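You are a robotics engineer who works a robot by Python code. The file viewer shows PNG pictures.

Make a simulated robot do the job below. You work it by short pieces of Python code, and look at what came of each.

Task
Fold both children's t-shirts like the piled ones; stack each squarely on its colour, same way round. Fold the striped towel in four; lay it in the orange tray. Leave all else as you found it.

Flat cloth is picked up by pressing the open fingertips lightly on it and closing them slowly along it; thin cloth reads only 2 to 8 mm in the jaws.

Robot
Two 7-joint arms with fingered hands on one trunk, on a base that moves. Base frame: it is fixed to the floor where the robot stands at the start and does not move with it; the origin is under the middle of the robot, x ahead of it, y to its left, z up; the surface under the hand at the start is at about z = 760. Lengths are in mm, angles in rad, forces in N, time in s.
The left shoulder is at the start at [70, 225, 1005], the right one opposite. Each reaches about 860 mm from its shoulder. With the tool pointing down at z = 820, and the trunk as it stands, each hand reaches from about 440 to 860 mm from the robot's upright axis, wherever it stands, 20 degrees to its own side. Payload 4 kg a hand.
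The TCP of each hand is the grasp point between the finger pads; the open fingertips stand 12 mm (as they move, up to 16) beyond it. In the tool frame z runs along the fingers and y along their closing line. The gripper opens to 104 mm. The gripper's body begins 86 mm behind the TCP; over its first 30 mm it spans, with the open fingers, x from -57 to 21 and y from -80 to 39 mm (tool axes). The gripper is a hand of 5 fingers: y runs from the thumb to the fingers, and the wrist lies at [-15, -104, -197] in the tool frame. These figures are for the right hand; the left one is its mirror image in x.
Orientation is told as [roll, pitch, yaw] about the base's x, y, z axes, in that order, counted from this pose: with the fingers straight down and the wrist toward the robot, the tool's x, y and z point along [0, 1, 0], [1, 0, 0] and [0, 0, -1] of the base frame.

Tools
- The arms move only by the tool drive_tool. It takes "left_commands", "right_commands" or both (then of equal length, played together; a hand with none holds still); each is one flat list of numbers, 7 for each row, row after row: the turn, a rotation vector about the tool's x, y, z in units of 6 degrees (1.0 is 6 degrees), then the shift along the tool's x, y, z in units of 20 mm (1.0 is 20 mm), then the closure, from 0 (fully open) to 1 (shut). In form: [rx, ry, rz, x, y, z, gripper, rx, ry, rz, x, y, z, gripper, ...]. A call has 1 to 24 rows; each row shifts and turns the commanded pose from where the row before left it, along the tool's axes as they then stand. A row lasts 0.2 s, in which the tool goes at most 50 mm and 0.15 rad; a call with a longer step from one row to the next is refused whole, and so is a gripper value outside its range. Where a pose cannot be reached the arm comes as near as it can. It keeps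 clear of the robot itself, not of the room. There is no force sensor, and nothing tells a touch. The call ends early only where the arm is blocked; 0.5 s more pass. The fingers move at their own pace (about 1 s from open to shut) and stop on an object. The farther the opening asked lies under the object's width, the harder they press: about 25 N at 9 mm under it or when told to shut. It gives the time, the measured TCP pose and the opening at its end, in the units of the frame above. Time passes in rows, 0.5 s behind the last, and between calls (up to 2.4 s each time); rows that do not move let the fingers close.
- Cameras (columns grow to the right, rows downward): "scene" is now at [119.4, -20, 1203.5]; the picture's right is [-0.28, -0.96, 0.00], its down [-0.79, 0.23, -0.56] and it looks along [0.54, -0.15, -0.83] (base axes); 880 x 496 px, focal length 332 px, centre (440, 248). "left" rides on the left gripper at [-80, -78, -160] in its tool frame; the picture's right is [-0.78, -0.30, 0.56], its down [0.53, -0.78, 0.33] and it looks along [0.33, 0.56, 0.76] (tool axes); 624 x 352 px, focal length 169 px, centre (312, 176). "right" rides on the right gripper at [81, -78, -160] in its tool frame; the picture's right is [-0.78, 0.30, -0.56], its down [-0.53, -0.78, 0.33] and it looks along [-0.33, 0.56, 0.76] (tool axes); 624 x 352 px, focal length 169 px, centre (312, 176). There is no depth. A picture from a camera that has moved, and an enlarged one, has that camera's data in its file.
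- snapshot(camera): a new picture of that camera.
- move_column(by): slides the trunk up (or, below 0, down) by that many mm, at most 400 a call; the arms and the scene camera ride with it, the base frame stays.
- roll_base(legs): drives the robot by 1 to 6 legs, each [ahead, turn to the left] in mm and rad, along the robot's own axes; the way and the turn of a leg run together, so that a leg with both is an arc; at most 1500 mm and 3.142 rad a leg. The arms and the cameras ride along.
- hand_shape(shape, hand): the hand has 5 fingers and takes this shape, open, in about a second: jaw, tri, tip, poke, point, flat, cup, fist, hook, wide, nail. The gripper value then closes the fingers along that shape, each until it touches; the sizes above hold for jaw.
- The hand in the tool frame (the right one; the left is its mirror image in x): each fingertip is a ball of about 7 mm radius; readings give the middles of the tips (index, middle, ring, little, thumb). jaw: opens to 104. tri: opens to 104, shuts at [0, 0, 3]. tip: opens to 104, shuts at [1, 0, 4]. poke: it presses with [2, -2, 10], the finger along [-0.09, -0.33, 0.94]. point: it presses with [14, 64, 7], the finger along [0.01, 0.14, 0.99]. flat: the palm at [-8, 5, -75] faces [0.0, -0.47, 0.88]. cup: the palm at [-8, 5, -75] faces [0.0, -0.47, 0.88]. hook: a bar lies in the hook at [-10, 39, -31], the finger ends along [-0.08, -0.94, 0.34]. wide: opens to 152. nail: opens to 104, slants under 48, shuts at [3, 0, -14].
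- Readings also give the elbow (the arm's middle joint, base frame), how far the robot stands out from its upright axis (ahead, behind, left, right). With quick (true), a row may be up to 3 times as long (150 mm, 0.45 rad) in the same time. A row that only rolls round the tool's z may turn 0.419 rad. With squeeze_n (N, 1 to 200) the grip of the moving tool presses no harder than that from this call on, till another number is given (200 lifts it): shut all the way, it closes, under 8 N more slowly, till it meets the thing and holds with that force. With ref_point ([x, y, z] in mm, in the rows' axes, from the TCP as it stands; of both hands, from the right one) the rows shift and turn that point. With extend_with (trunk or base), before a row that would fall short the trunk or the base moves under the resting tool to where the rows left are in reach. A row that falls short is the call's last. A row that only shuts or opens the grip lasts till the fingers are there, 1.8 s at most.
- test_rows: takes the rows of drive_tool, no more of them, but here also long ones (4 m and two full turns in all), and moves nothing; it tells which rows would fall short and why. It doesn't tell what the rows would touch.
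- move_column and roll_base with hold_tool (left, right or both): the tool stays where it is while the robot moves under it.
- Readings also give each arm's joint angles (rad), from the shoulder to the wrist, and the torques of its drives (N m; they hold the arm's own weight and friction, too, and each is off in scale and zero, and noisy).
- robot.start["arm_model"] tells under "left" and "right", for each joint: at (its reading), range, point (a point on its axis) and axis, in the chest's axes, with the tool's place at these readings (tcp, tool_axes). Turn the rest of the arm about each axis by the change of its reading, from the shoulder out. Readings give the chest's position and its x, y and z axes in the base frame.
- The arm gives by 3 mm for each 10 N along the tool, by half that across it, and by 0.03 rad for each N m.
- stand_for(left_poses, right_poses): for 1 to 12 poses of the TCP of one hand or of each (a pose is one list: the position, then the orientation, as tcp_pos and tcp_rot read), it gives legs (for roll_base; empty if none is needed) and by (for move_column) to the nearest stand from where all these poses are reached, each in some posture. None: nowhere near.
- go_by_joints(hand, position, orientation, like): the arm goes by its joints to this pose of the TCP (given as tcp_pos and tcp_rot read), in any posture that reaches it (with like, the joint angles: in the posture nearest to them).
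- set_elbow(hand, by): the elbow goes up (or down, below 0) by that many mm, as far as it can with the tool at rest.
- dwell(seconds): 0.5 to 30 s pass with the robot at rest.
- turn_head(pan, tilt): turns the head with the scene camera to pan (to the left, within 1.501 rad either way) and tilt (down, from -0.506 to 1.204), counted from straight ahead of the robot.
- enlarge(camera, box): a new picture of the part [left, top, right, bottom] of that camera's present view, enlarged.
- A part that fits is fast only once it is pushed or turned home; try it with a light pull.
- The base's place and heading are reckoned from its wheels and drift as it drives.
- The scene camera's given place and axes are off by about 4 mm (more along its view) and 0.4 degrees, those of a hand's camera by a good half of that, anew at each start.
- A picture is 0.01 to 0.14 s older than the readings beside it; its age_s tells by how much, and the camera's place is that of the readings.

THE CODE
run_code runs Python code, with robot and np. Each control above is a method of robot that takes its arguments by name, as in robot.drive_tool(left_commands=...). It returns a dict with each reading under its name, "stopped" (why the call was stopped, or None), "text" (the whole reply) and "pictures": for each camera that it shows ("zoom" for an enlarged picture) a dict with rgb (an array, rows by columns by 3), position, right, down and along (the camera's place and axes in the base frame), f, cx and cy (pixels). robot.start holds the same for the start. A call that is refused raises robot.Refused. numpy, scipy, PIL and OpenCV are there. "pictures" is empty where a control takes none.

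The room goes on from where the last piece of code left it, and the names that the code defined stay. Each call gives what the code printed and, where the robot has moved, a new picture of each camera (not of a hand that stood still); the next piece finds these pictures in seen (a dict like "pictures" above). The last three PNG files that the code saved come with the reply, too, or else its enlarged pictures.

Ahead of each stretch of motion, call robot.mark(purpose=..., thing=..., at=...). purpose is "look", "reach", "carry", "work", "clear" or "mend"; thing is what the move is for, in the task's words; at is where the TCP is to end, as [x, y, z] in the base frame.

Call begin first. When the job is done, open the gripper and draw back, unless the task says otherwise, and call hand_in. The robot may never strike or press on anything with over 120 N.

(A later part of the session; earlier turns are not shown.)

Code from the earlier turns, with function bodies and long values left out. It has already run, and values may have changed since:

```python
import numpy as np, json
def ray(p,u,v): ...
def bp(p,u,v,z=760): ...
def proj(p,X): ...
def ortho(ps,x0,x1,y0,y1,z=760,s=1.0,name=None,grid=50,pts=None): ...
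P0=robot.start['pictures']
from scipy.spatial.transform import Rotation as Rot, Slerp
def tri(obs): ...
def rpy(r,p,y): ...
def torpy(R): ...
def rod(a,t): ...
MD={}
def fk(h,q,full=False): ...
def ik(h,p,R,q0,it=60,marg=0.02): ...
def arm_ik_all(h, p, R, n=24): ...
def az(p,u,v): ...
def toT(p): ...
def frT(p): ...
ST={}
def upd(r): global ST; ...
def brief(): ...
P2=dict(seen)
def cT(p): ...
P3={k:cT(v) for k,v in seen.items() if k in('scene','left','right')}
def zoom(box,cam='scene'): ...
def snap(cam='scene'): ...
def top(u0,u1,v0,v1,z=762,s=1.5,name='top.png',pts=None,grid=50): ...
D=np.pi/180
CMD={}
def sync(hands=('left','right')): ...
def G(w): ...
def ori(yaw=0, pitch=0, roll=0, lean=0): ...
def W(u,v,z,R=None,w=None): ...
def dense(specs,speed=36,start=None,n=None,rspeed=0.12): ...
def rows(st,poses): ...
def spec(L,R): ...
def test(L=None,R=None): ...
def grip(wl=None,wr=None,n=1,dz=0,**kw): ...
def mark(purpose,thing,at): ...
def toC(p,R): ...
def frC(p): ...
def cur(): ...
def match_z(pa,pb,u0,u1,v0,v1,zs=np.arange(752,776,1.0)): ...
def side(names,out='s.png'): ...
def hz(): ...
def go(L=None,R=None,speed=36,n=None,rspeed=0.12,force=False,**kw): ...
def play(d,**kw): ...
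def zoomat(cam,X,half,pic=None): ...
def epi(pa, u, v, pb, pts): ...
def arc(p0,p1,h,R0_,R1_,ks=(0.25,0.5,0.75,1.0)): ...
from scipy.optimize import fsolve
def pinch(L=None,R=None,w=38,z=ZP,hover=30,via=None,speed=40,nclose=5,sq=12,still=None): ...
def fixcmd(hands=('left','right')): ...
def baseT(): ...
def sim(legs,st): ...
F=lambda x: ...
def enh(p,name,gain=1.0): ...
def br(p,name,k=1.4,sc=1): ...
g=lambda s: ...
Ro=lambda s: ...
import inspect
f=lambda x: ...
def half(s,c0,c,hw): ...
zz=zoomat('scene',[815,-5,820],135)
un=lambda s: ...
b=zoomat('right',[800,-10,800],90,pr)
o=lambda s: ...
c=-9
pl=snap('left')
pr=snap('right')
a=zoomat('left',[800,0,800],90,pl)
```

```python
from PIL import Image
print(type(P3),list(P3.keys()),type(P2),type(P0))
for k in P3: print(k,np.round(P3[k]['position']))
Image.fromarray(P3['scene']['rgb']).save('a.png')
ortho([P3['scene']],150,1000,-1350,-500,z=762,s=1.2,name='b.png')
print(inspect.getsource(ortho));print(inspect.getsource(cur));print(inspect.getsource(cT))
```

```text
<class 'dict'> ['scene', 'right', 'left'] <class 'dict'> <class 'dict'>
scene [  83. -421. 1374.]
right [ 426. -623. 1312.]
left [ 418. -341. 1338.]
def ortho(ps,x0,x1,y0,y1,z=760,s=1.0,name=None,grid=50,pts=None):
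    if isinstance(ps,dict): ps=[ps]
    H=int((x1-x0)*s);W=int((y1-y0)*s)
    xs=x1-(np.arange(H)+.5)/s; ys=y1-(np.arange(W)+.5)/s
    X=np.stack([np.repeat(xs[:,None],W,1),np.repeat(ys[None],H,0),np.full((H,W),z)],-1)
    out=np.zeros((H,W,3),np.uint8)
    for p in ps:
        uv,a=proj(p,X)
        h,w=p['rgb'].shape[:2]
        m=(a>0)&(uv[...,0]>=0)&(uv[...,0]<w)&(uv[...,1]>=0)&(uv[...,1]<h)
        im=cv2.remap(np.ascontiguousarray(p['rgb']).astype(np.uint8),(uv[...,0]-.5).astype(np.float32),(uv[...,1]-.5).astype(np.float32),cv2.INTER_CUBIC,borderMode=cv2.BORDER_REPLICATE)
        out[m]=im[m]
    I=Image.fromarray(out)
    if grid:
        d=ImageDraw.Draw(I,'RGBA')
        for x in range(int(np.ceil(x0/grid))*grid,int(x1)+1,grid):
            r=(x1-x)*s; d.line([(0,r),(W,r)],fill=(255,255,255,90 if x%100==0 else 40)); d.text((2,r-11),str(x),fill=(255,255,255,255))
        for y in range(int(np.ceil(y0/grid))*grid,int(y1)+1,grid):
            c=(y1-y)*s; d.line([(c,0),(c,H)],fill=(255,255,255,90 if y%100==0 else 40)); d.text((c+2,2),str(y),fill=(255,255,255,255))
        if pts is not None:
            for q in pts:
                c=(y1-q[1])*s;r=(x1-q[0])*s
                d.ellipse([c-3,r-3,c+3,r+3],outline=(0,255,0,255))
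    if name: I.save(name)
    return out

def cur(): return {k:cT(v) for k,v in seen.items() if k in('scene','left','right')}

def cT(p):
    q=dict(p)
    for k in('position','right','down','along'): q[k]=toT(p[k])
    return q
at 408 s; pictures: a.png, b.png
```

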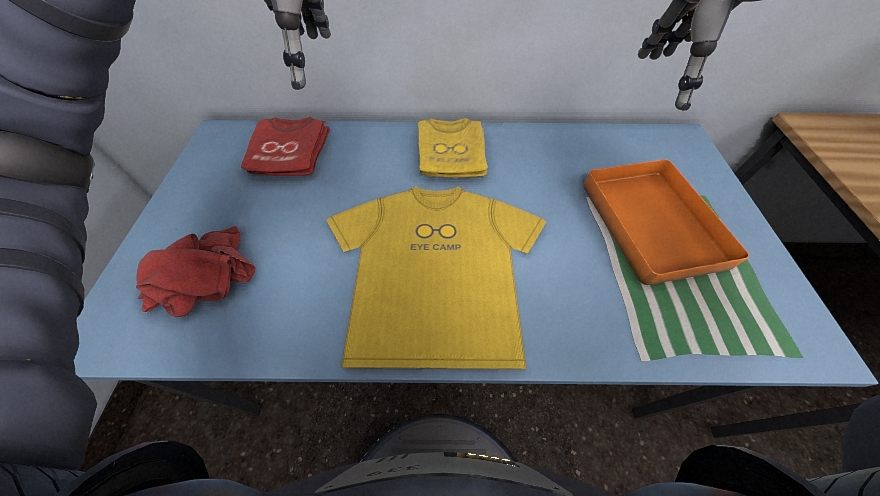

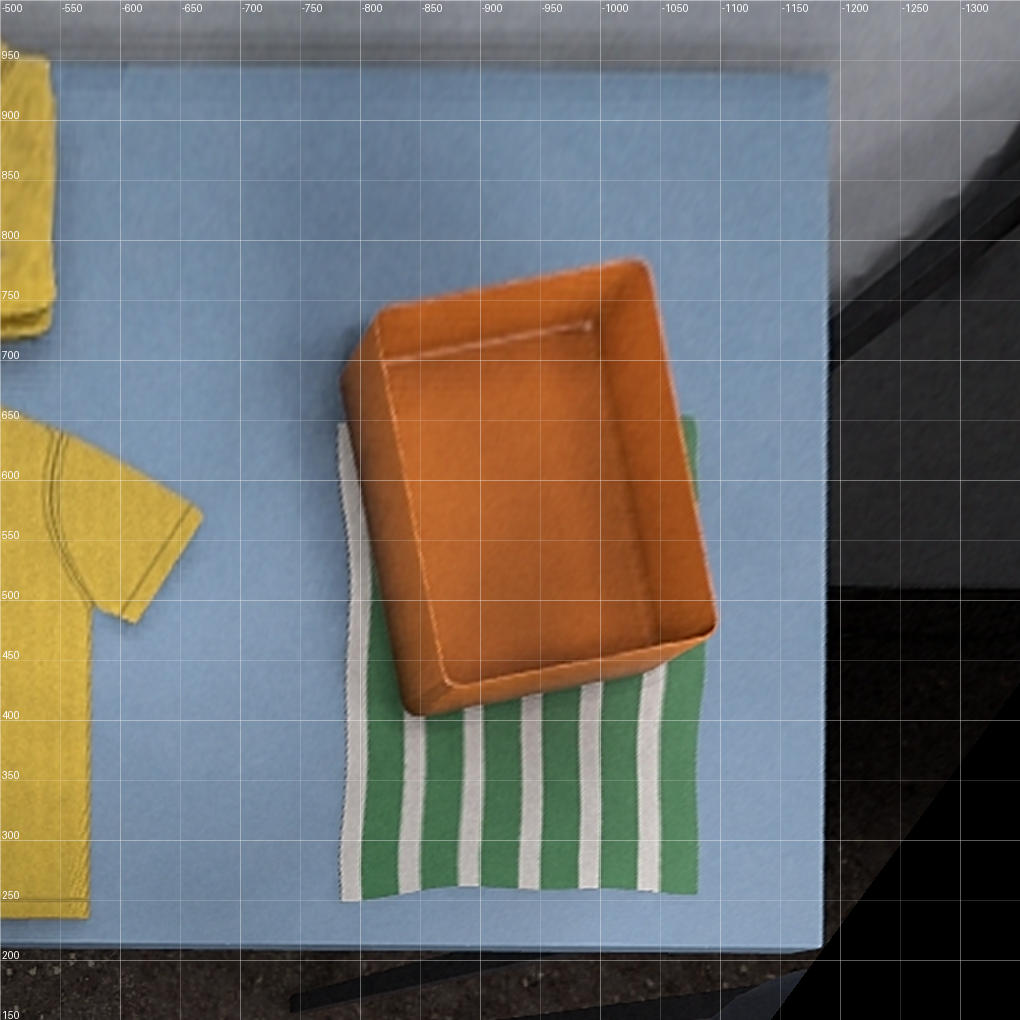

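```python
mark('look','striped towel',[640,-200,905])
r=robot.turn_head(pan=-1.45,tilt=0.75);upd(r)
p=snap('scene')
ortho([p],-1200,600,-2200,0,z=0,s=0.45,name='b.png',grid=200)
```

```text
at 410 s; pictures: scene, b.png
```

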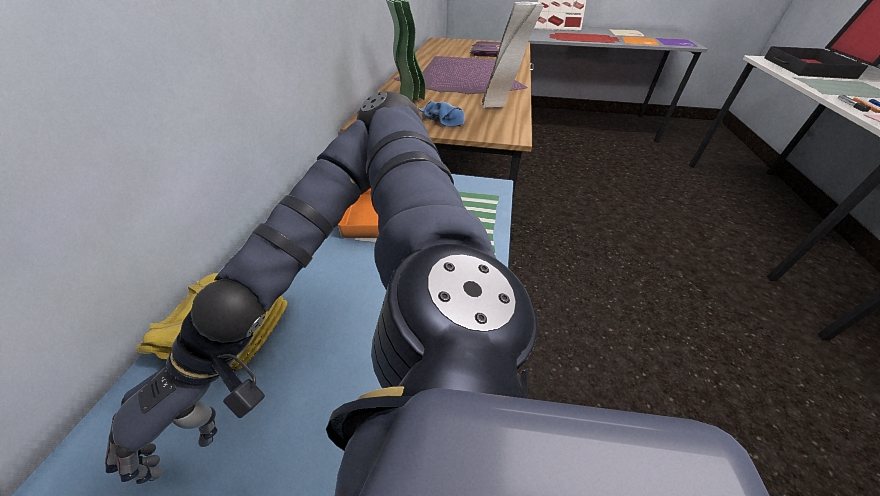

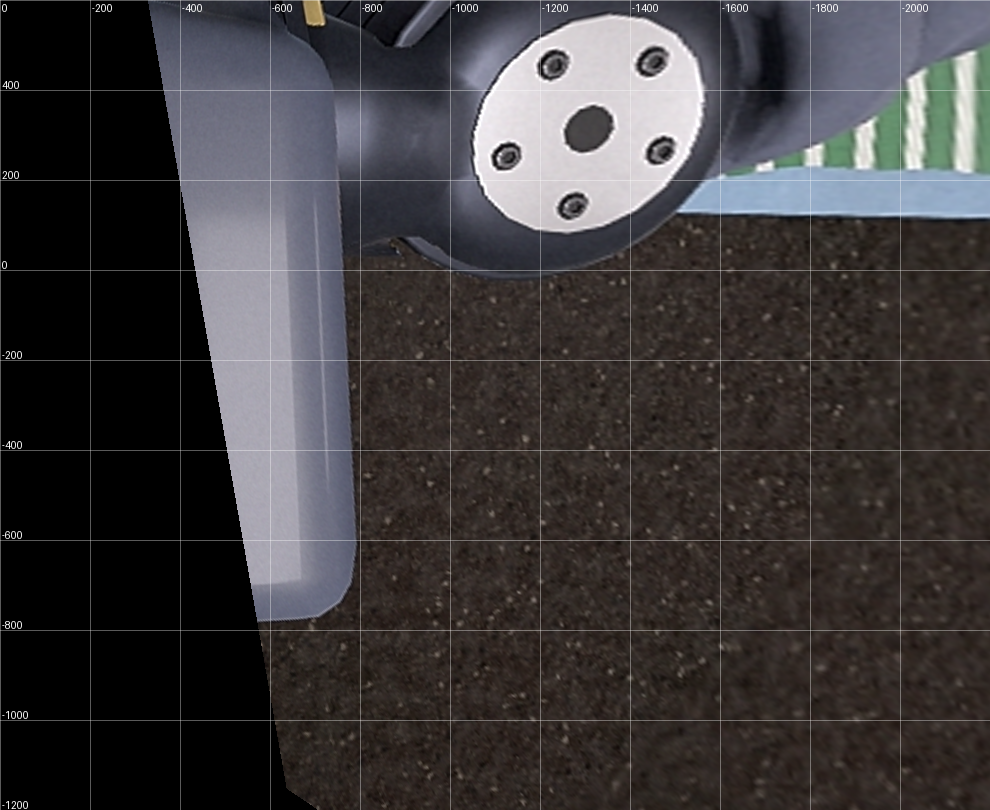

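```python
print(MD['left'].keys()); print(MD['left']['rng'],MD['right']['rng'])
for h in ('left','right'):
    k=[x for x in ST if x.startswith(h) and 'joint' in x];print(k)
print([k for k in ST])
def tochest(p,R,b,zc=1176):
    Rz=Rot.from_euler('z',-b[2]).as_matrix()
    return Rz@(np.array(p,float)-[b[0],b[1],zc])-[2,0,0],Rz@R
b=baseT()
for h in ('left','right'):
    q=ST[[x for x in ST if x.startswith(h) and 'joint' in x and 'torq' not in x][0]]
    pp,RR=fk(h,q)[:2];print(np.round(pp),np.round(tochest(CMD[h]['p'],CMD[h]['R'],b)[0]),np.round(Rot.from_matrix(RR@tochest(CMD[h]['p'],CMD[h]['R'],b)[1].T).magnitude(),3))
```

```text
dict_keys(['at', 'rng', 'pt', 'ax', 'tcp', 'R'])
[[-1.15192  2.96706]
 [-0.40143  2.56563]
 [-2.56563  2.56563]
 [ 0.03491  2.51327]
 [-2.86234  2.86234]
 [-2.00713  2.00713]
 [-3.00197  3.00197]] [[-1.15192  2.96706]
 [-0.40143  2.56563]
 [-2.56563  2.56563]
 [ 0.03491  2.51327]
 [-2.86234  2.86234]
 [-2.00713  2.00713]
 [-3.00197  3.00197]]
['left_joint angles', 'left_joint torques']
['right_joint angles', 'right_joint torques']
['stopped', 'text', 't', 'left_tcp_pos', 'left_tcp_rot', 'left_gripper_width', 'left_shape', 'left_fingertips', 'left_joint angles', 'left_joint torques', 'left_elbow', 'right_tcp_pos', 'right_tcp_rot', 'right_gripper_width', 'right_shape', 'right_fingertips', 'right_joint angles', 'right_joint torques', 'right_elbow', 'trunk travel left (down, up)', 'robot x, y, heading', 'stands out', 'chest position', 'chest axes', 'head pan, tilt']
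[ 429.  198. -271.] [ 431.  197. -271.] 0.003
[ 409. -171. -272.] [ 410. -173. -271.] 0.005
at 410 s; pictures: none, as the robot has not moved
```

```python
seeds={'left':[[0.8,0.9,-1.2,1.9,1.5,-0.7,-0.8],[1.58,0.55,-2.26,1.37,2.6,-0.2,1.85],[0.4,0.6,-0.6,1.8,1.3,-0.7,-0.6]]}
seeds['right']=seeds['left']
def reach(h,p,R,b,zc=1176):
    pc,Rc=tochest(p,R,b,zc);best=None
    for q0 in seeds[h]:
        q,e,pts=ik(h,pc,Rc,q0,it=40,marg=0.05)
        if best is None or e<best[1]:best=(q,e,pts)
        if e<1:break
    return best
def traygrip(C,a,z=797):
    n=np.array([-np.sin(a*D),np.cos(a*D)])
    return [('left',np.r_[C+107*n,z],ori(-90+a,0)),('right',np.r_[C-107*n,z],ori(90+a,0))]
def plan(Ca,vc=-860):
    P={}
    P['tray0']=traygrip(np.array([567,-917]),10.5)+traygrip(np.array([567,-917]),10.5,850)
    P['tray1']=traygrip(np.array(Ca),10.5)+traygrip(np.array(Ca),10.5,850)
    P['f1a']=[('right',[635,-1072,772],ori(75,-10)),('left',[268,-1072,772],ori(-80,0))]
    P['f1m']=[('right',[635,-935,890],ori(75,-10)),('left',[268,-935,890],ori(-80,0))]
    P['f1b']=[('right',[635,-800,785],ori(75,-10)),('left',[268,-800,785],ori(-80,0))]
    P['f2a']=[('left',[275,vc+62,773],ori(-82,-12)),('right',[275,vc-62,773],ori(82,-12))]
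    P['f2b']=[('left',[627,vc+62,800],ori(-115,-105,0,168)),('right',[627,vc-62,800],ori(115,-105,0,168))]
    P['lay']=[('left',[Ca[0]-60,Ca[1]+50,790],ori(-70,-5)),('right',[Ca[0]-60,Ca[1]-75,790],ori(90,-5)),('left',[Ca[0]+60,Ca[1]+70,990],ori(-70,-5)),('right',[Ca[0]+60,Ca[1]-55,990],ori(90,-5))]
    return P
for b in [(-20,-860,0),(-20,-900,0),(-20,-900,0.1),(-10,-880,0),(-30,-880,0)]:
    P=plan([430,-575])
    print(b,{k:[int(reach(h,p,R,b)[1]) for h,p,R in v] for k,v in P.items()})
```

```text
(-20, -860, 0) {'tray0': [0, 0, 0, 0], 'tray1': [0, 0, 0, 0], 'f1a': [0, 0], 'f1m': [0, 0], 'f1b': [0, 0], 'f2a': [0, 0], 'f2b': [0, 0], 'lay': [0, 0, 0, 0]}
(-20, -900, 0) {'tray0': [0, 0, 0, 0], 'tray1': [0, 0, 0, 0], 'f1a': [0, 0], 'f1m': [0, 0], 'f1b': [0, 0], 'f2a': [0, 0], 'f2b': [0, 0], 'lay': [0, 0, 0, 0]}
(-20, -900, 0.1) {'tray0': [0, 0, 0, 0], 'tray1': [0, 0, 0, 0], 'f1a': [0, 0], 'f1m': [0, 0], 'f1b': [0, 0], 'f2a': [0, 0], 'f2b': [0, 0], 'lay': [0, 0, 0, 0]}
(-10, -880, 0) {'tray0': [0, 0, 0, 0], 'tray1': [0, 0, 0, 0], 'f1a': [0, 0], 'f1m': [0, 0], 'f1b': [0, 0], 'f2a': [0, 0], 'f2b': [0, 0], 'lay': [0, 0, 0, 0]}
(-30, -880, 0) {'tray0': [0, 0, 0, 0], 'tray1': [0, 0, 0, 0], 'f1a': [0, 0], 'f1m': [0, 0], 'f1b': [0, 0], 'f2a': [0, 0], 'f2b': [0, 0], 'lay': [0, 0, 0, 0]}
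at 410 s; pictures: none, as the robot has not moved
```

```python
st=baseT()
mk=lambda x:[[-170,0],[-170,x[0]],[x[1],0],[110,x[2]]]
x=fsolve(lambda x:sim(mk(x),st)-np.array([-20,-880,0]),[-1.6,800,1.57]);legs=[[float(a),float(b)] for a,b in mk(x)];print(legs)
for i in range(4):print(np.round(sim(legs[:i+1],st),2))
mark('reach','orange tray',[410,-1030,905])
r=robot.roll_base(legs=legs);upd(r);print(r['stopped'])
r=robot.turn_head(pan=0,tilt=0.977);upd(r)
sync();print(baseT());brief()
```

```text
[[-170.0, 0.0], [-170.0, -1.6605116491567777], [855.8282192794826, 0.0], [110.0, 1.6055116491567778]]
[ 4.918e+01 -5.957e+01  5.000e-02]
[-58.77  46.2   -1.61]
[ -88.47 -809.11   -1.61]
[ -20. -880.    0.]
None
[ -28.90966376 -896.05393328    0.        ]
left T [ 400.2 -693.7  905.5] rpyT [ 0.002 -0.176 -0.923] w 39.7 elbowT [  98. -370. 1047.] q [0.295, 1.152, -0.461, 2.232, 1.299, -0.895, -0.175]
right T [  382.3 -1063.3   905.7] rpyT [-0.002 -0.174  0.825] w 39.5 elbowT [  161. -1427.  1197.] q [1.847, 1.253, -2.269, 2.365, 0.791, -0.466, 0.686]
t 425.7 base [107.1, -890.1, 0.152] chest [107.6, -888.0, 1177.2] head [0.0, 0.977]
at 426 s; pictures: scene, right, left
```

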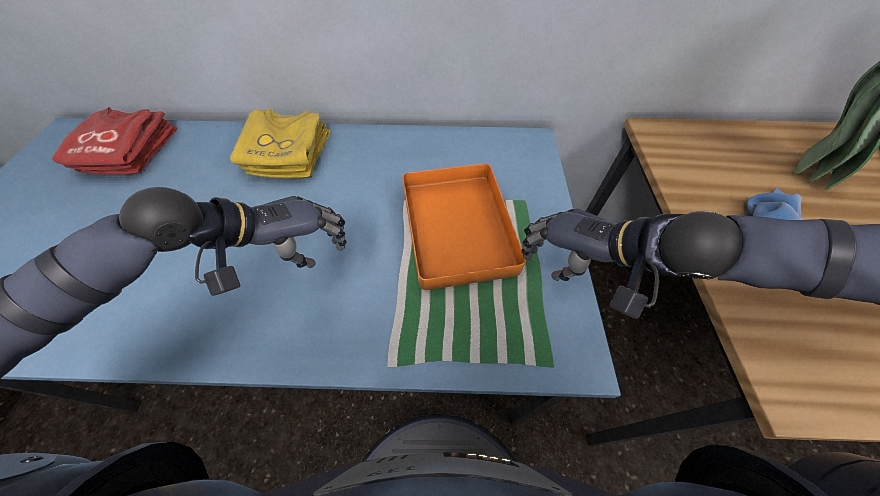

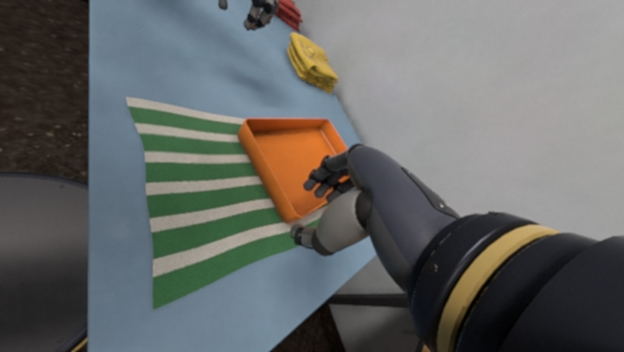

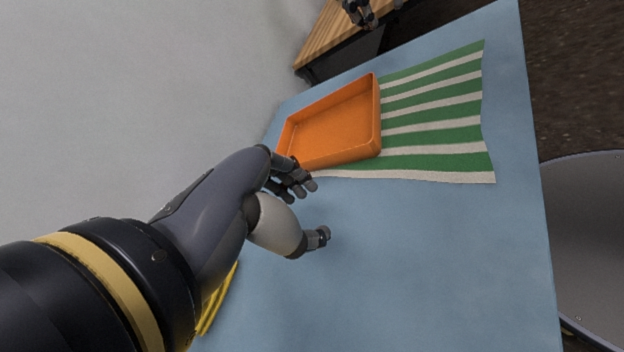

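```python
P4={k:snap(k) for k in ('scene','left','right')}
Z4=zoomat('scene',[560,-915,790],190);br(Z4,'a.png',1.0,1)
ZL=zoomat('left',[560,-915,790],160,P4['left']);ZR=zoomat('right',[520,-915,790],150,P4['right'])
im=np.vstack([ZL['rgb'],ZR['rgb']]);Image.fromarray(im).save('b.png')
top(180,850,-1250,-450,761,1.3)
```

```text
at 426 s; pictures: a.png, b.png, top.png
```

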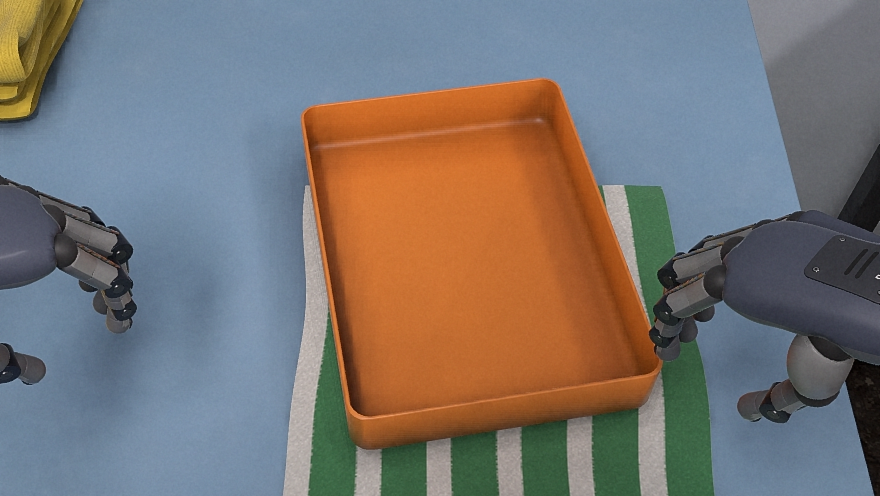

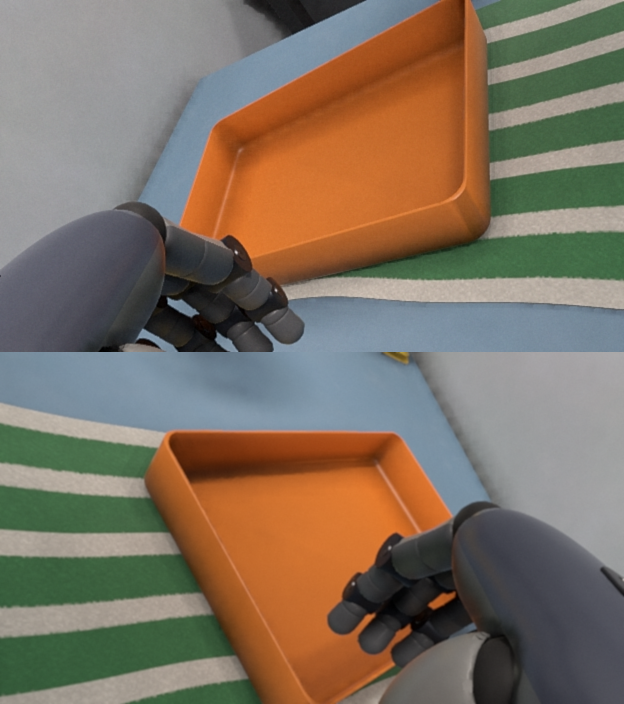

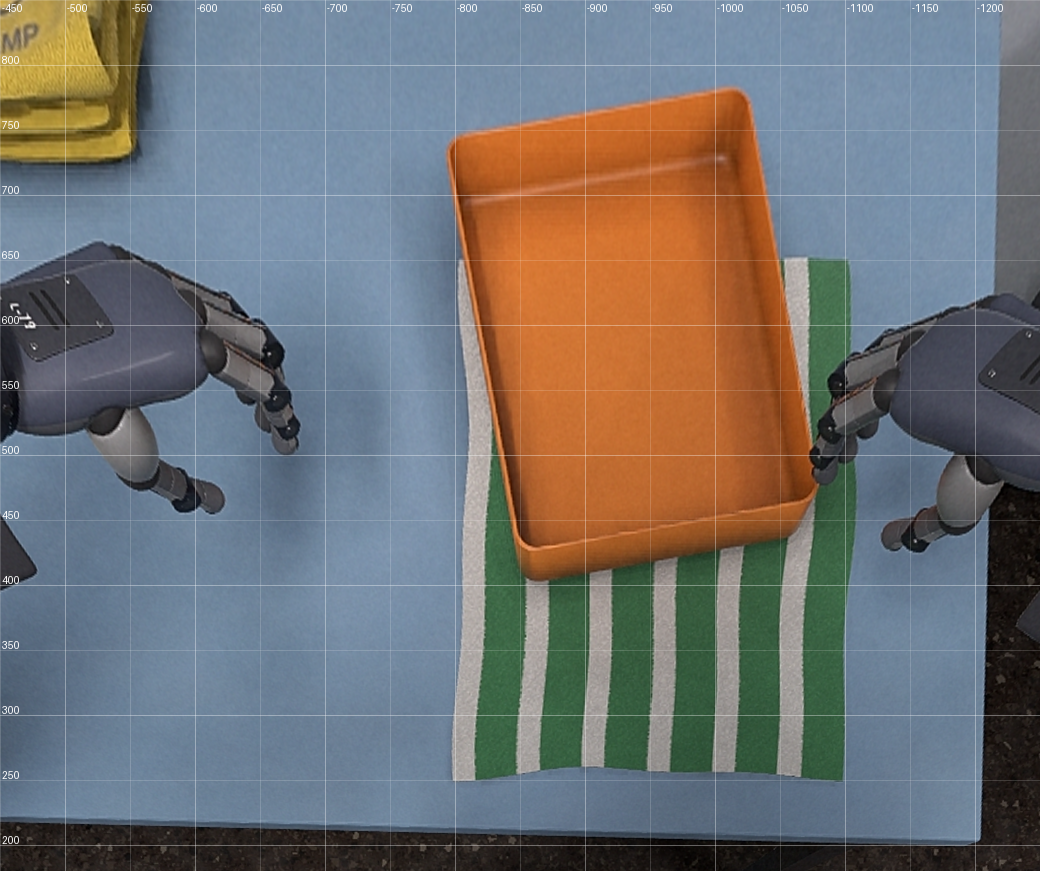

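```python
print('nl',tri([(Z4,353,414),(ZL,459,197),(ZR,171,82)]))
print('fl',tri([(Z4,306,109),(ZR,398,82)]))
print('fr',tri([(Z4,553,81),(ZL,215,124)]))
for z in (806,810,814):
    c_=[bp(Z4,*q,z) for q in [(353,414),(306,109),(553,81),(659,370)]]
    print(z,np.round(c_)[:,:2].tolist(),np.round(np.mean(c_,0)))
ortho([Z4],360,780,-1100,-750,z=810,s=2.2,name='a.png',grid=20)
```

```text
nl (array([ 403.9, -853.5,  811.5]), array([1. , 0.9, 1.2]))
fl (array([ 678.8, -805.5,  818.1]), array([1.9, 1.9]))
fr (array([  726.1, -1009.8,   812.4]), array([3.4, 3.4]))
806 [[406.0, -854.0], [694.0, -804.0], [729.0, -1012.0], [441.0, -1062.0]] [ 568. -933.  806.]
810 [[404.0, -854.0], [690.0, -805.0], [724.0, -1011.0], [439.0, -1061.0]] [ 564. -933.  810.]
814 [[402.0, -855.0], [686.0, -806.0], [720.0, -1010.0], [437.0, -1060.0]] [ 561. -933.  814.]
at 426 s; pictures: a.png
```

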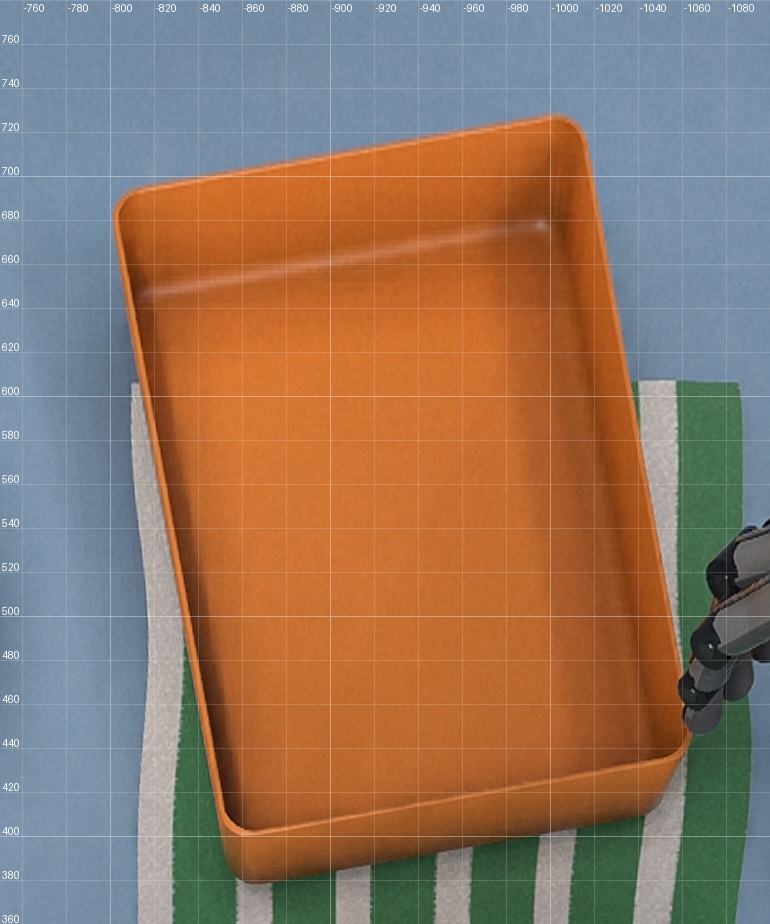

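```python
C0=np.array([563.,-932.6]);A0=9.8
def tg(C,z,a=A0,w=None,dw=0):
    n=np.array([-np.sin(a*D),np.cos(a*D)]);f=np.array([np.cos(a*D),np.sin(a*D)])
    return W(*(C+(106.6+dw)*n-3*f),z,ori(-90+a,0),w),W(*(C-(106.6+dw)*n-3*f),z,ori(90+a,0),w)
def tgo(lst,**kw): return go(L=[a[0] for a in lst],R=[a[1] for a in lst],**kw)
mark('reach','orange tray',[545,-827,797])
tgo([tg(C0,845,w=40)],speed=36)
brief();fixcmd();hz()
```

```text
rows 9 err {'left': array([ 0.1, -0.7,  0.3]), 'right': array([-0.1,  0.2, -0.2])} w {'left': 39.7, 'right': 39.7}
left T [ 542.  -828.8  845.3] rpyT [ 0.    -0.002 -1.4  ] w 39.7 elbowT [ 288. -547.  992.] q [0.89, 0.419, -0.857, 1.386, 1.316, -1.293, -0.756]
right T [  578.1 -1038.    844.8] rpyT [ 0.004 -0.004  1.745] w 39.7 elbowT [  339. -1259.  1130.] q [1.435, 0.501, -1.777, 0.972, 2.306, -1.157, -1.506]
t 427.9 base [107.1, -890.1, 0.152] chest [107.6, -887.9, 1175.0] head [0.0, 0.977]
at 428 s; pictures: scene, right, left, hz.png
```

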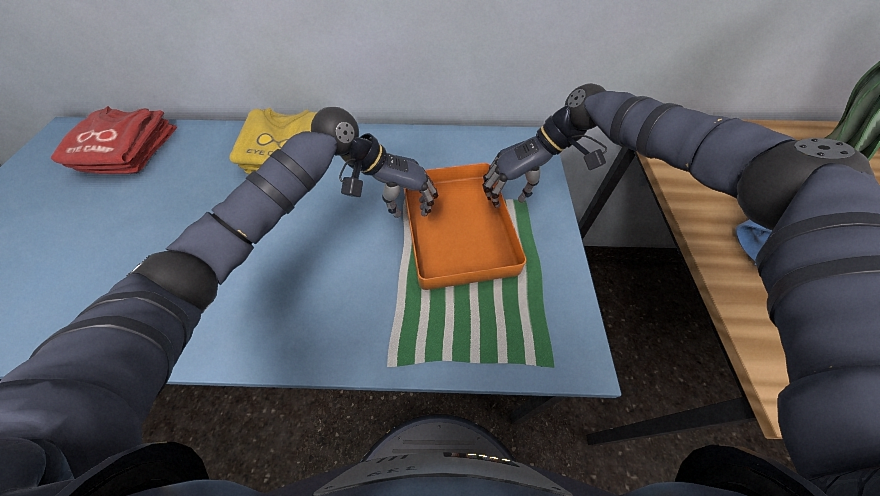

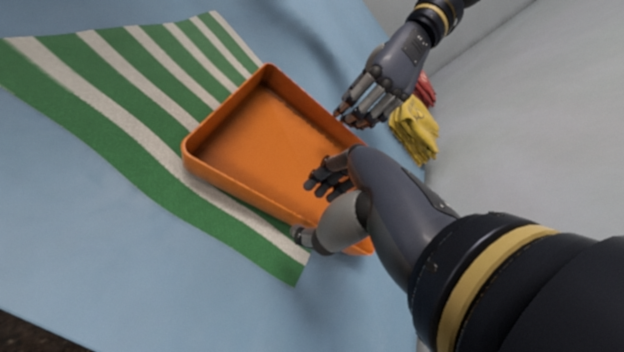

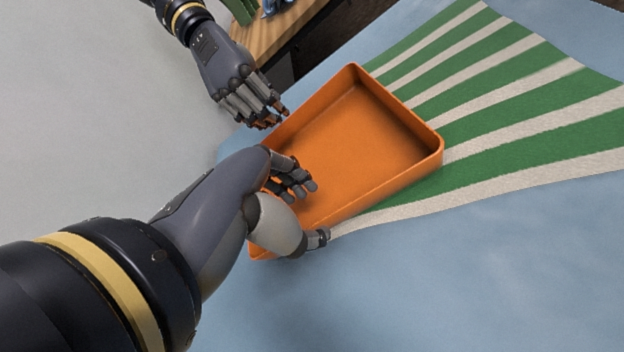

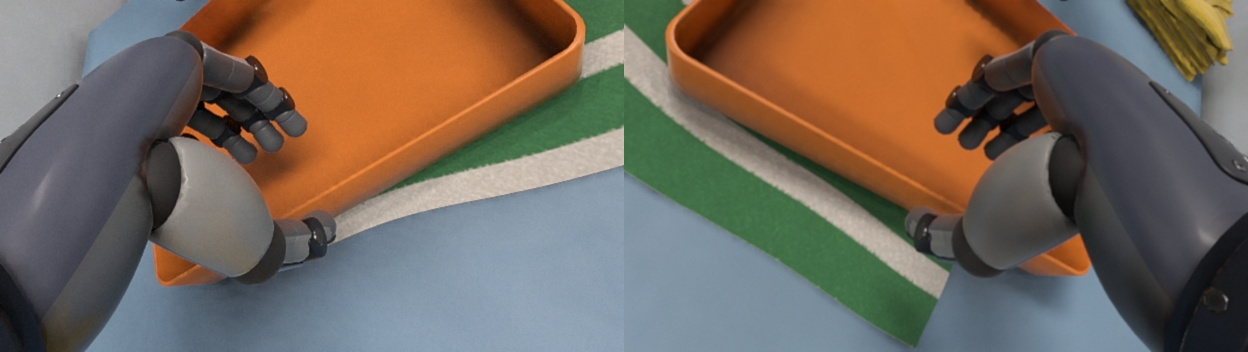

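```python
pl=snap('left');pr=snap('right')
ortho([pl],380,620,-900,-780,z=812,s=3,name='a.png',grid=20,pts=[tg(C0,0)[0]['p']])
ortho([pr],420,660,-1100,-980,z=812,s=3,name='b.png',grid=20,pts=[tg(C0,0)[1]['p']])
Image.fromarray(np.hstack([np.array(Image.open('a.png')),np.array(Image.open('b.png'))])).save('a.png')
```

```text
at 428 s; pictures: b.png, a.png
```

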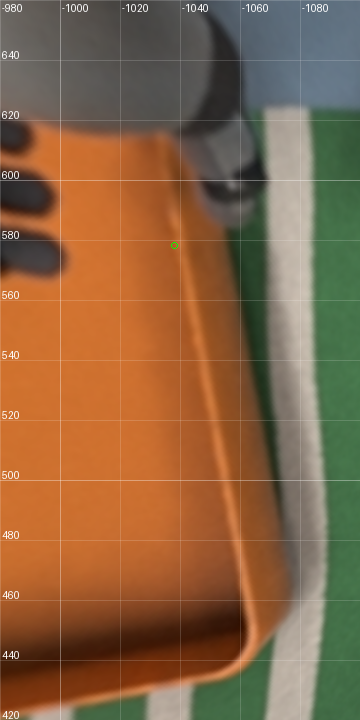

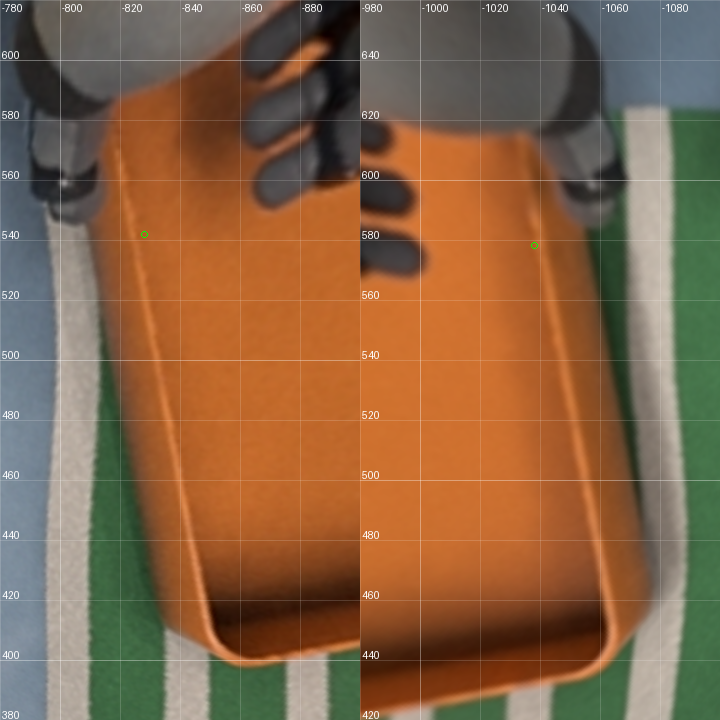

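```python
tgo([tg(C0,794,w=24)],speed=24)
grip(0,0,n=3,squeeze_n=15)
brief()
mark('carry','orange tray',[407,-475,794])
tgo([tg(C0,830)],speed=14)
brief();hz()
```

```text
rows 4 err {'left': array([-0.2, -0.3,  0. ]), 'right': array([ 0.2,  0.5, -0.2])} w {'left': 25.3, 'right': 27.4}
rows 3 err {'left': array([-0.5,  0.9, -0.4]), 'right': array([ 0. , -0.3,  0.1])} w {'left': 4.9, 'right': 4.6}
left T [ 541.4 -827.2  793.6] rpyT [-0.002 -0.002 -1.4  ] w 4.9 elbowT [ 277. -555.  976.] q [0.824, 0.394, -0.873, 1.297, 1.297, -1.215, -0.852]
right T [  578.2 -1038.4   794.1] rpyT [0.003 0.    1.745] w 4.6 elbowT [  340. -1242.  1102.] q [1.335, 0.445, -1.773, 0.859, 2.307, -1.127, -1.599]
t 431.7 base [107.1, -890.1, 0.152] chest [107.7, -888.0, 1177.3] head [0.0, 0.977]
rows 4 err {'left': array([-0.3,  1. , -1. ]), 'right': array([-0.1, -0.3, -0.7])} w {'left': 4.0, 'right': 4.4}
left T [ 541.6 -827.   829. ] rpyT [-0.002 -0.002 -1.402] w 4.0 elbowT [ 283. -549.  987.] q [0.864, 0.412, -0.857, 1.36, 1.307, -1.272, -0.789]
right T [  578.1 -1038.4   829.3] rpyT [0.002 0.    1.745] w 4.4 elbowT [  339. -1255.  1121.] q [1.395, 0.489, -1.758, 0.946, 2.285, -1.148, -1.527]
t 433.0 base [107.1, -890.1, 0.152] chest [108.1, -888.0, 1177.3] head [0.0, 0.977]
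at 433 s; pictures: scene, right, left, hz.png
```

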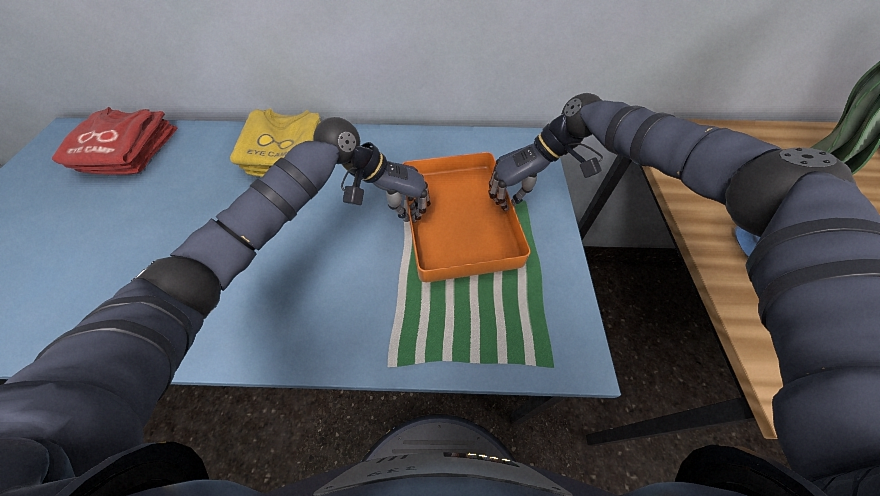

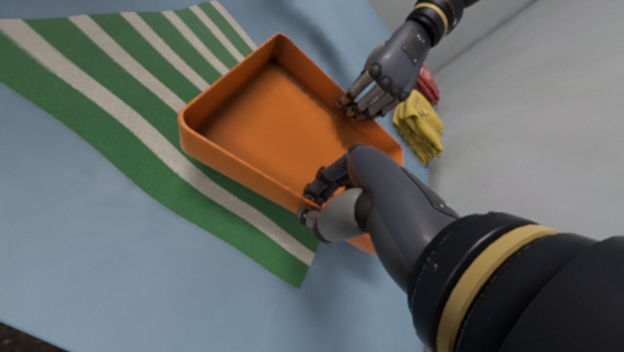

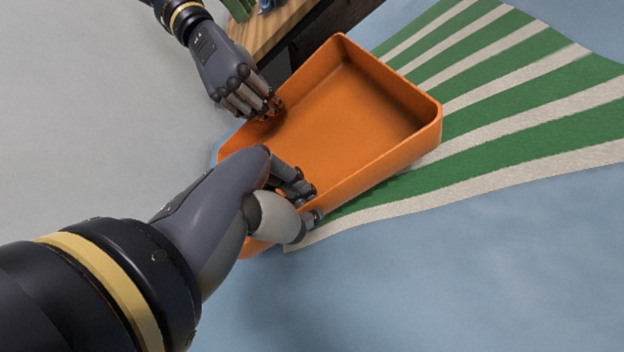

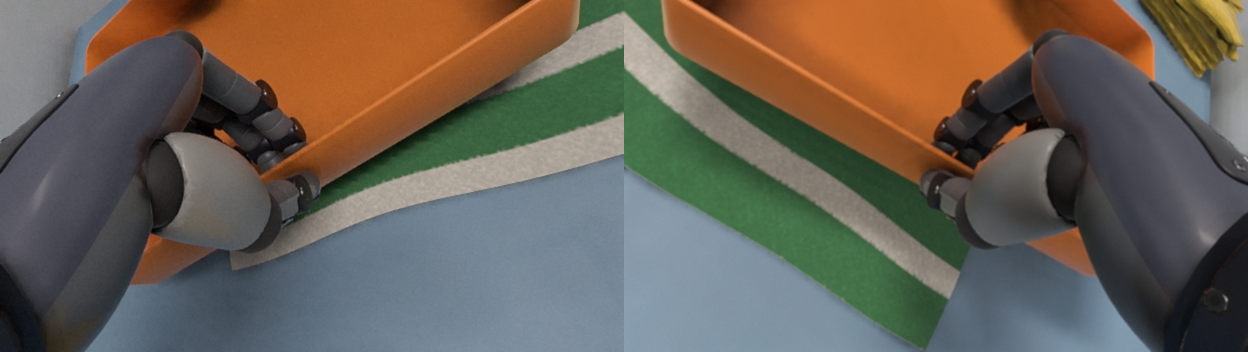

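```python
C1=np.array([428.,-585.])
tgo([tg(C0*0.85+C1*0.15,842),tg(C0*0.2+C1*0.8,838),tg(C1,812)],speed=34)
tgo([tg(C1,792.5)],speed=8)
brief()
mark('clear','orange tray',[407,-480,850])
grip(26,26,n=2)
tgo([tg(C1,850,w=28)],speed=26)
brief()
top(180,750,-1200,-400,761,1.3)
```

```text
rows 13 err {'left': array([ 0.3,  1.1, -1. ]), 'right': array([-1.7, -0.1,  0. ])} w {'left': 3.4, 'right': 3.6}
rows 4 err {'left': array([-0.1,  1.3, -0.1]), 'right': array([-1.3,  0.6,  0.8])} w {'left': 3.6, 'right': 4.2}
left T [ 406.8 -479.1  792.4] rpyT [ 0.    -0.002 -1.4  ] w 3.6 elbowT [ 101. -367. 1053.] q [0.33, 1.175, -0.511, 1.459, 1.869, -1.274, -1.482]
right T [ 441.9 -690.   793.3] rpyT [ 0.003 -0.002  1.745] w 4.2 elbowT [  353. -1063.  1076.] q [1.267, -0.106, -1.744, 1.049, 1.824, -0.782, -0.77]
t 437.4 base [107.1, -890.1, 0.152] chest [107.5, -887.8, 1176.5] head [0.0, 0.977]
rows 2 err {'left': array([-0.2,  0.4, -0.7]), 'right': array([-0.7,  0.4,  0.2])} w {'left': 25.1, 'right': 27.2}
rows 4 err {'left': array([-0. ,  0.7,  0.2]), 'right': array([-0.7, -0.2, -0.1])} w {'left': 27.2, 'right': 29.1}
left T [ 406.9 -479.7  850.2] rpyT [ 0.    -0.002 -1.4  ] w 27.2 elbowT [  95. -358. 1080.] q [0.365, 1.257, -0.468, 1.552, 1.916, -1.328, -1.391]
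right T [ 442.5 -690.8  849.9] rpyT [0.002 0.    1.742] w 29.1 elbowT [  359. -1076.  1093.] q [1.314, -0.065, -1.623, 1.157, 1.728, -0.887, -0.651]
t 440.2 base [107.1, -890.1, 0.152] chest [107.6, -887.8, 1177.0] head [0.0, 0.977]
at 440 s; pictures: scene, right, left, top.png
```

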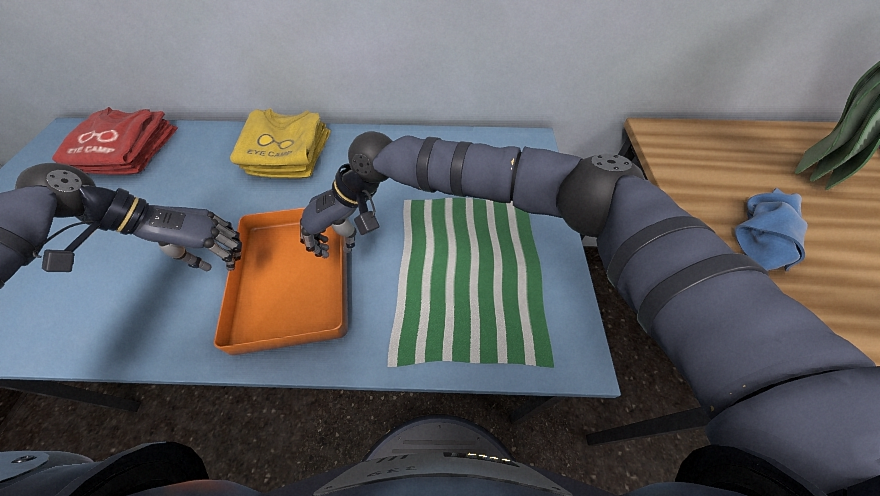

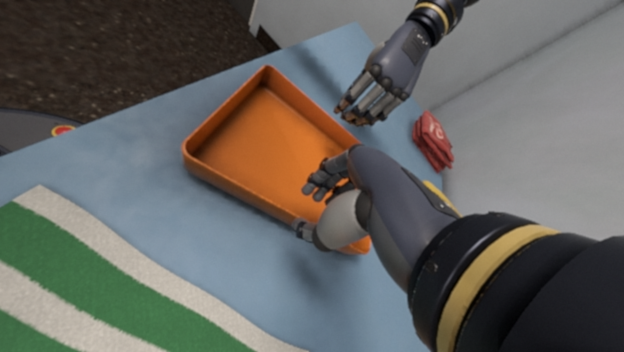

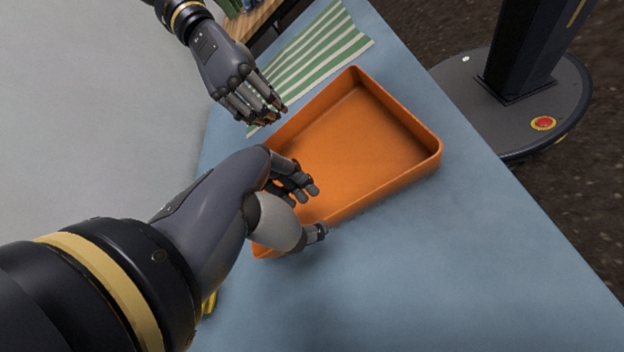

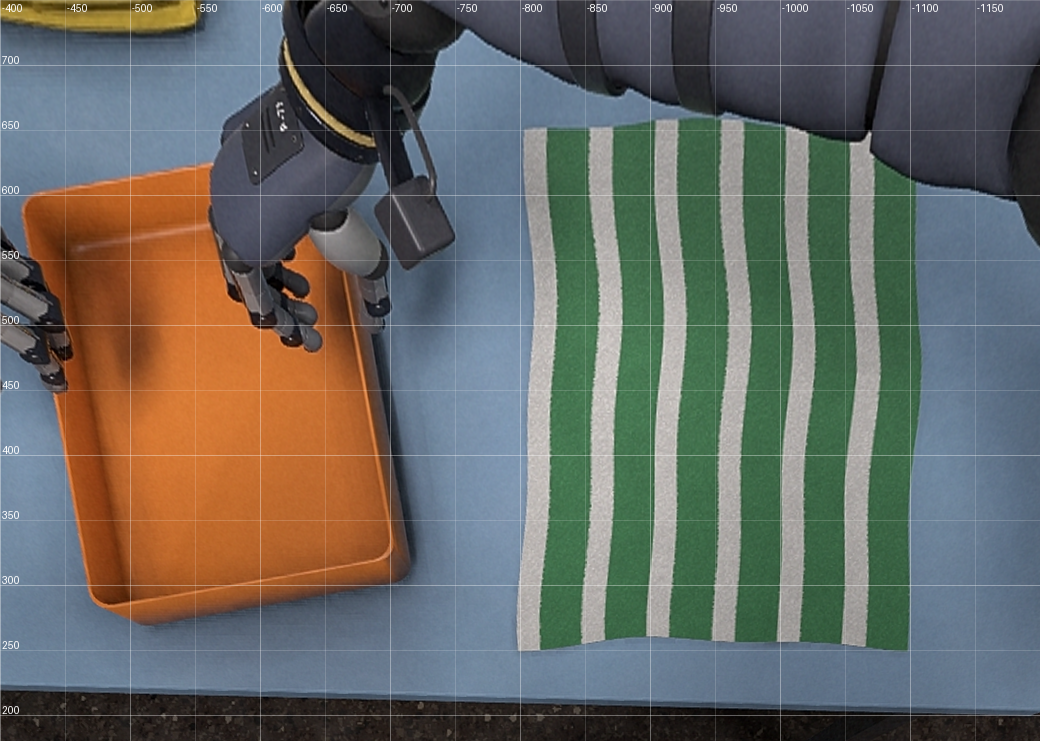

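```python
mark('reach','striped towel',[268,-1086,771])
OL=ori(-85,0);OR=ori(88,0)
go(L=[W(370,-620,875),W(300,-900,860,OL),W(268,-1086,797,OL,28)],R=[W(500,-790,875),W(590,-980,855,OR),W(630,-1091,797,OR,28)],speed=42)
brief();hz()
pl=snap('left');pr=snap('right')
ortho([pl],220,340,-1140,-1020,z=762,s=4,name='a.png',grid=20,pts=[CMD['left']['p']])
ortho([pr],560,680,-1140,-1020,z=762,s=4,name='b.png',grid=20,pts=[CMD['right']['p']])
Image.fromarray(np.hstack([np.array(Image.open('a.png')),np.array(Image.open('b.png'))])).save('b.png')
```

```text
rows 17 err {'left': array([-0.3, -0.2,  0.7]), 'right': array([-0.3,  0.4,  0.2])} w {'left': 27.2, 'right': 29.1}
left T [  267.7 -1086.2   797.7] rpyT [-0.002  0.003 -1.482] w 27.2 elbowT [ 222. -690.  903.] q [0.564, -0.007, -1.267, 1.796, 0.606, -1.288, -0.047]
right T [  629.7 -1090.6   797.2] rpyT [ 0.002 -0.002  1.539] w 29.1 elbowT [  342. -1215.  1074.] q [1.223, 0.358, -1.358, 0.487, 2.011, -1.281, -1.595]
t 444.1 base [107.1, -890.1, 0.152] chest [107.7, -888.0, 1177.9] head [0.0, 0.977]
at 444 s; pictures: scene, right, left, hz.png, a.png, b.png
```

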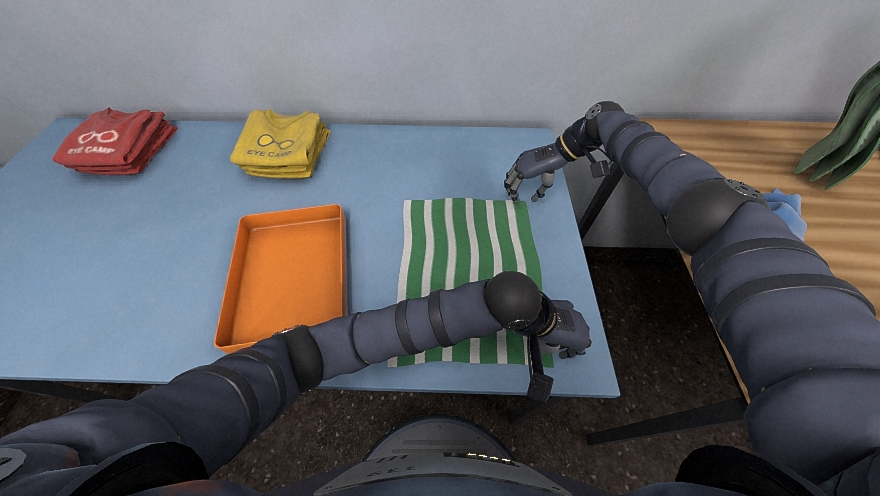

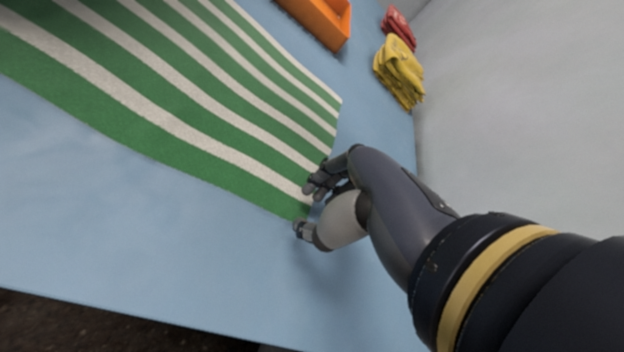

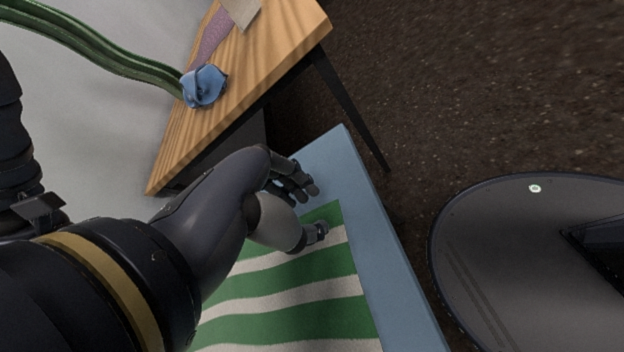

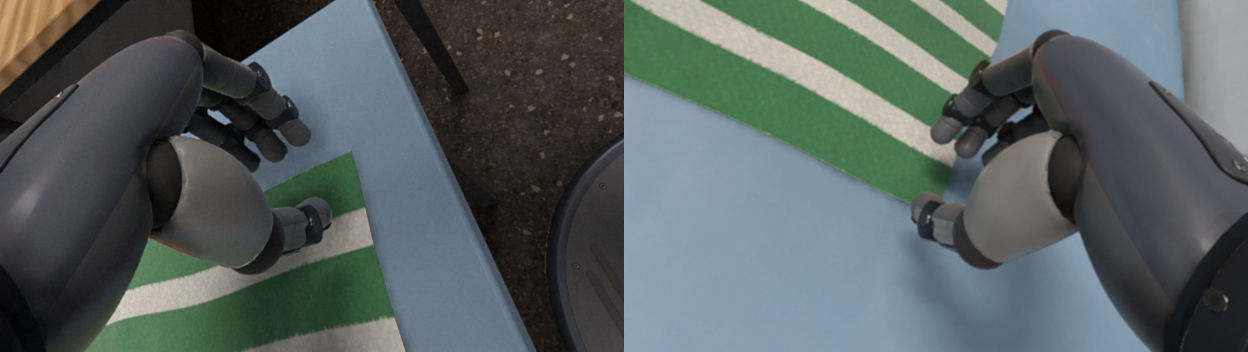

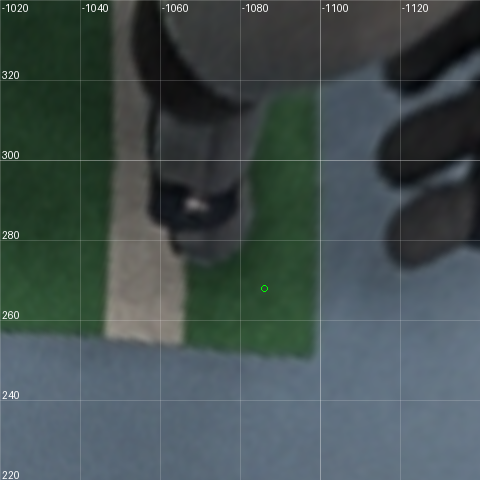

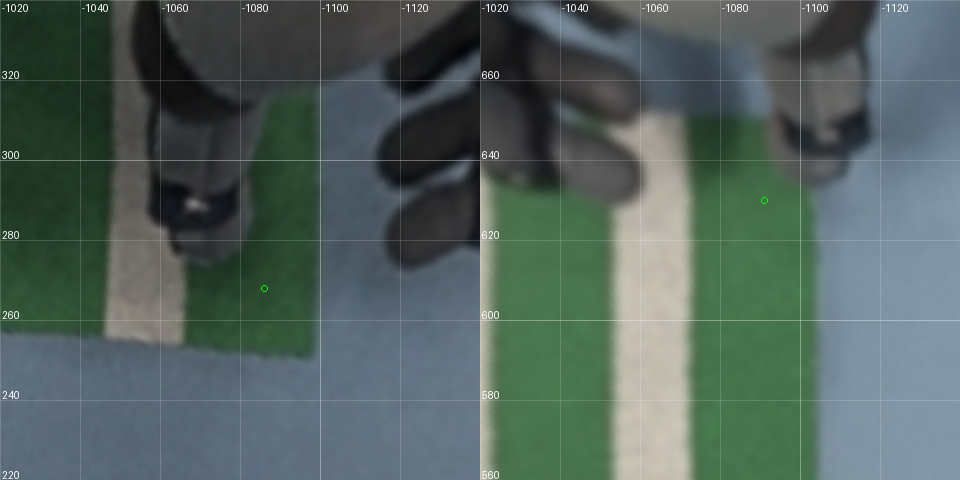

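```python
pinch(L=(269,-1085,OL),R=(631,-1090,OR),z=770.5,w=28,hover=14,sq=12,still={'left':'thumb','right':'fingers'})
brief()
mark('work','striped towel',[268,-820,780])
go(L=[W(268,-1060,805)],R=[W(632,-1066,805)],speed=16)
brief();hz()
```

```text
rows 9 err {'left': array([-0.4,  0.2,  0.8]), 'right': array([0.3, 0.3, 2.4])} w {'left': 13.5, 'right': 0.0}
left T [  267.3 -1070.8   771.3] rpyT [ 0.     0.    -1.482] w 13.5 elbowT [ 213. -670.  896.] q [0.529, 0.052, -1.279, 1.791, 0.597, -1.22, -0.08]
right T [  631.7 -1078.7   772.9] rpyT [0.    0.    1.539] w 0.0 elbowT [  349. -1176.  1066.] q [1.204, 0.237, -1.33, 0.279, 2.002, -1.29, -1.7]
t 446.3 base [107.1, -890.1, 0.152] chest [106.8, -887.9, 1178.0] head [0.0, 0.977]
rows 4 err {'left': array([-0.1,  0.3,  0.6]), 'right': array([ 0.1, -0.1,  0.6])} w {'left': 0.0, 'right': 0.0}
left T [  267.9 -1059.7   805.6] rpyT [ 0.     0.002 -1.482] w 0.0 elbowT [ 223. -665.  902.] q [0.564, 0.065, -1.246, 1.888, 0.63, -1.312, -0.044]
right T [  632.1 -1066.1   805.6] rpyT [0.    0.002 1.539] w 0.0 elbowT [  344. -1209.  1075.] q [1.227, 0.34, -1.333, 0.536, 1.965, -1.264, -1.525]
t 447.9 base [107.1, -890.1, 0.152] chest [107.7, -888.0, 1177.9] head [0.0, 0.977]
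at 448 s; pictures: scene, right, left, hz.png
```

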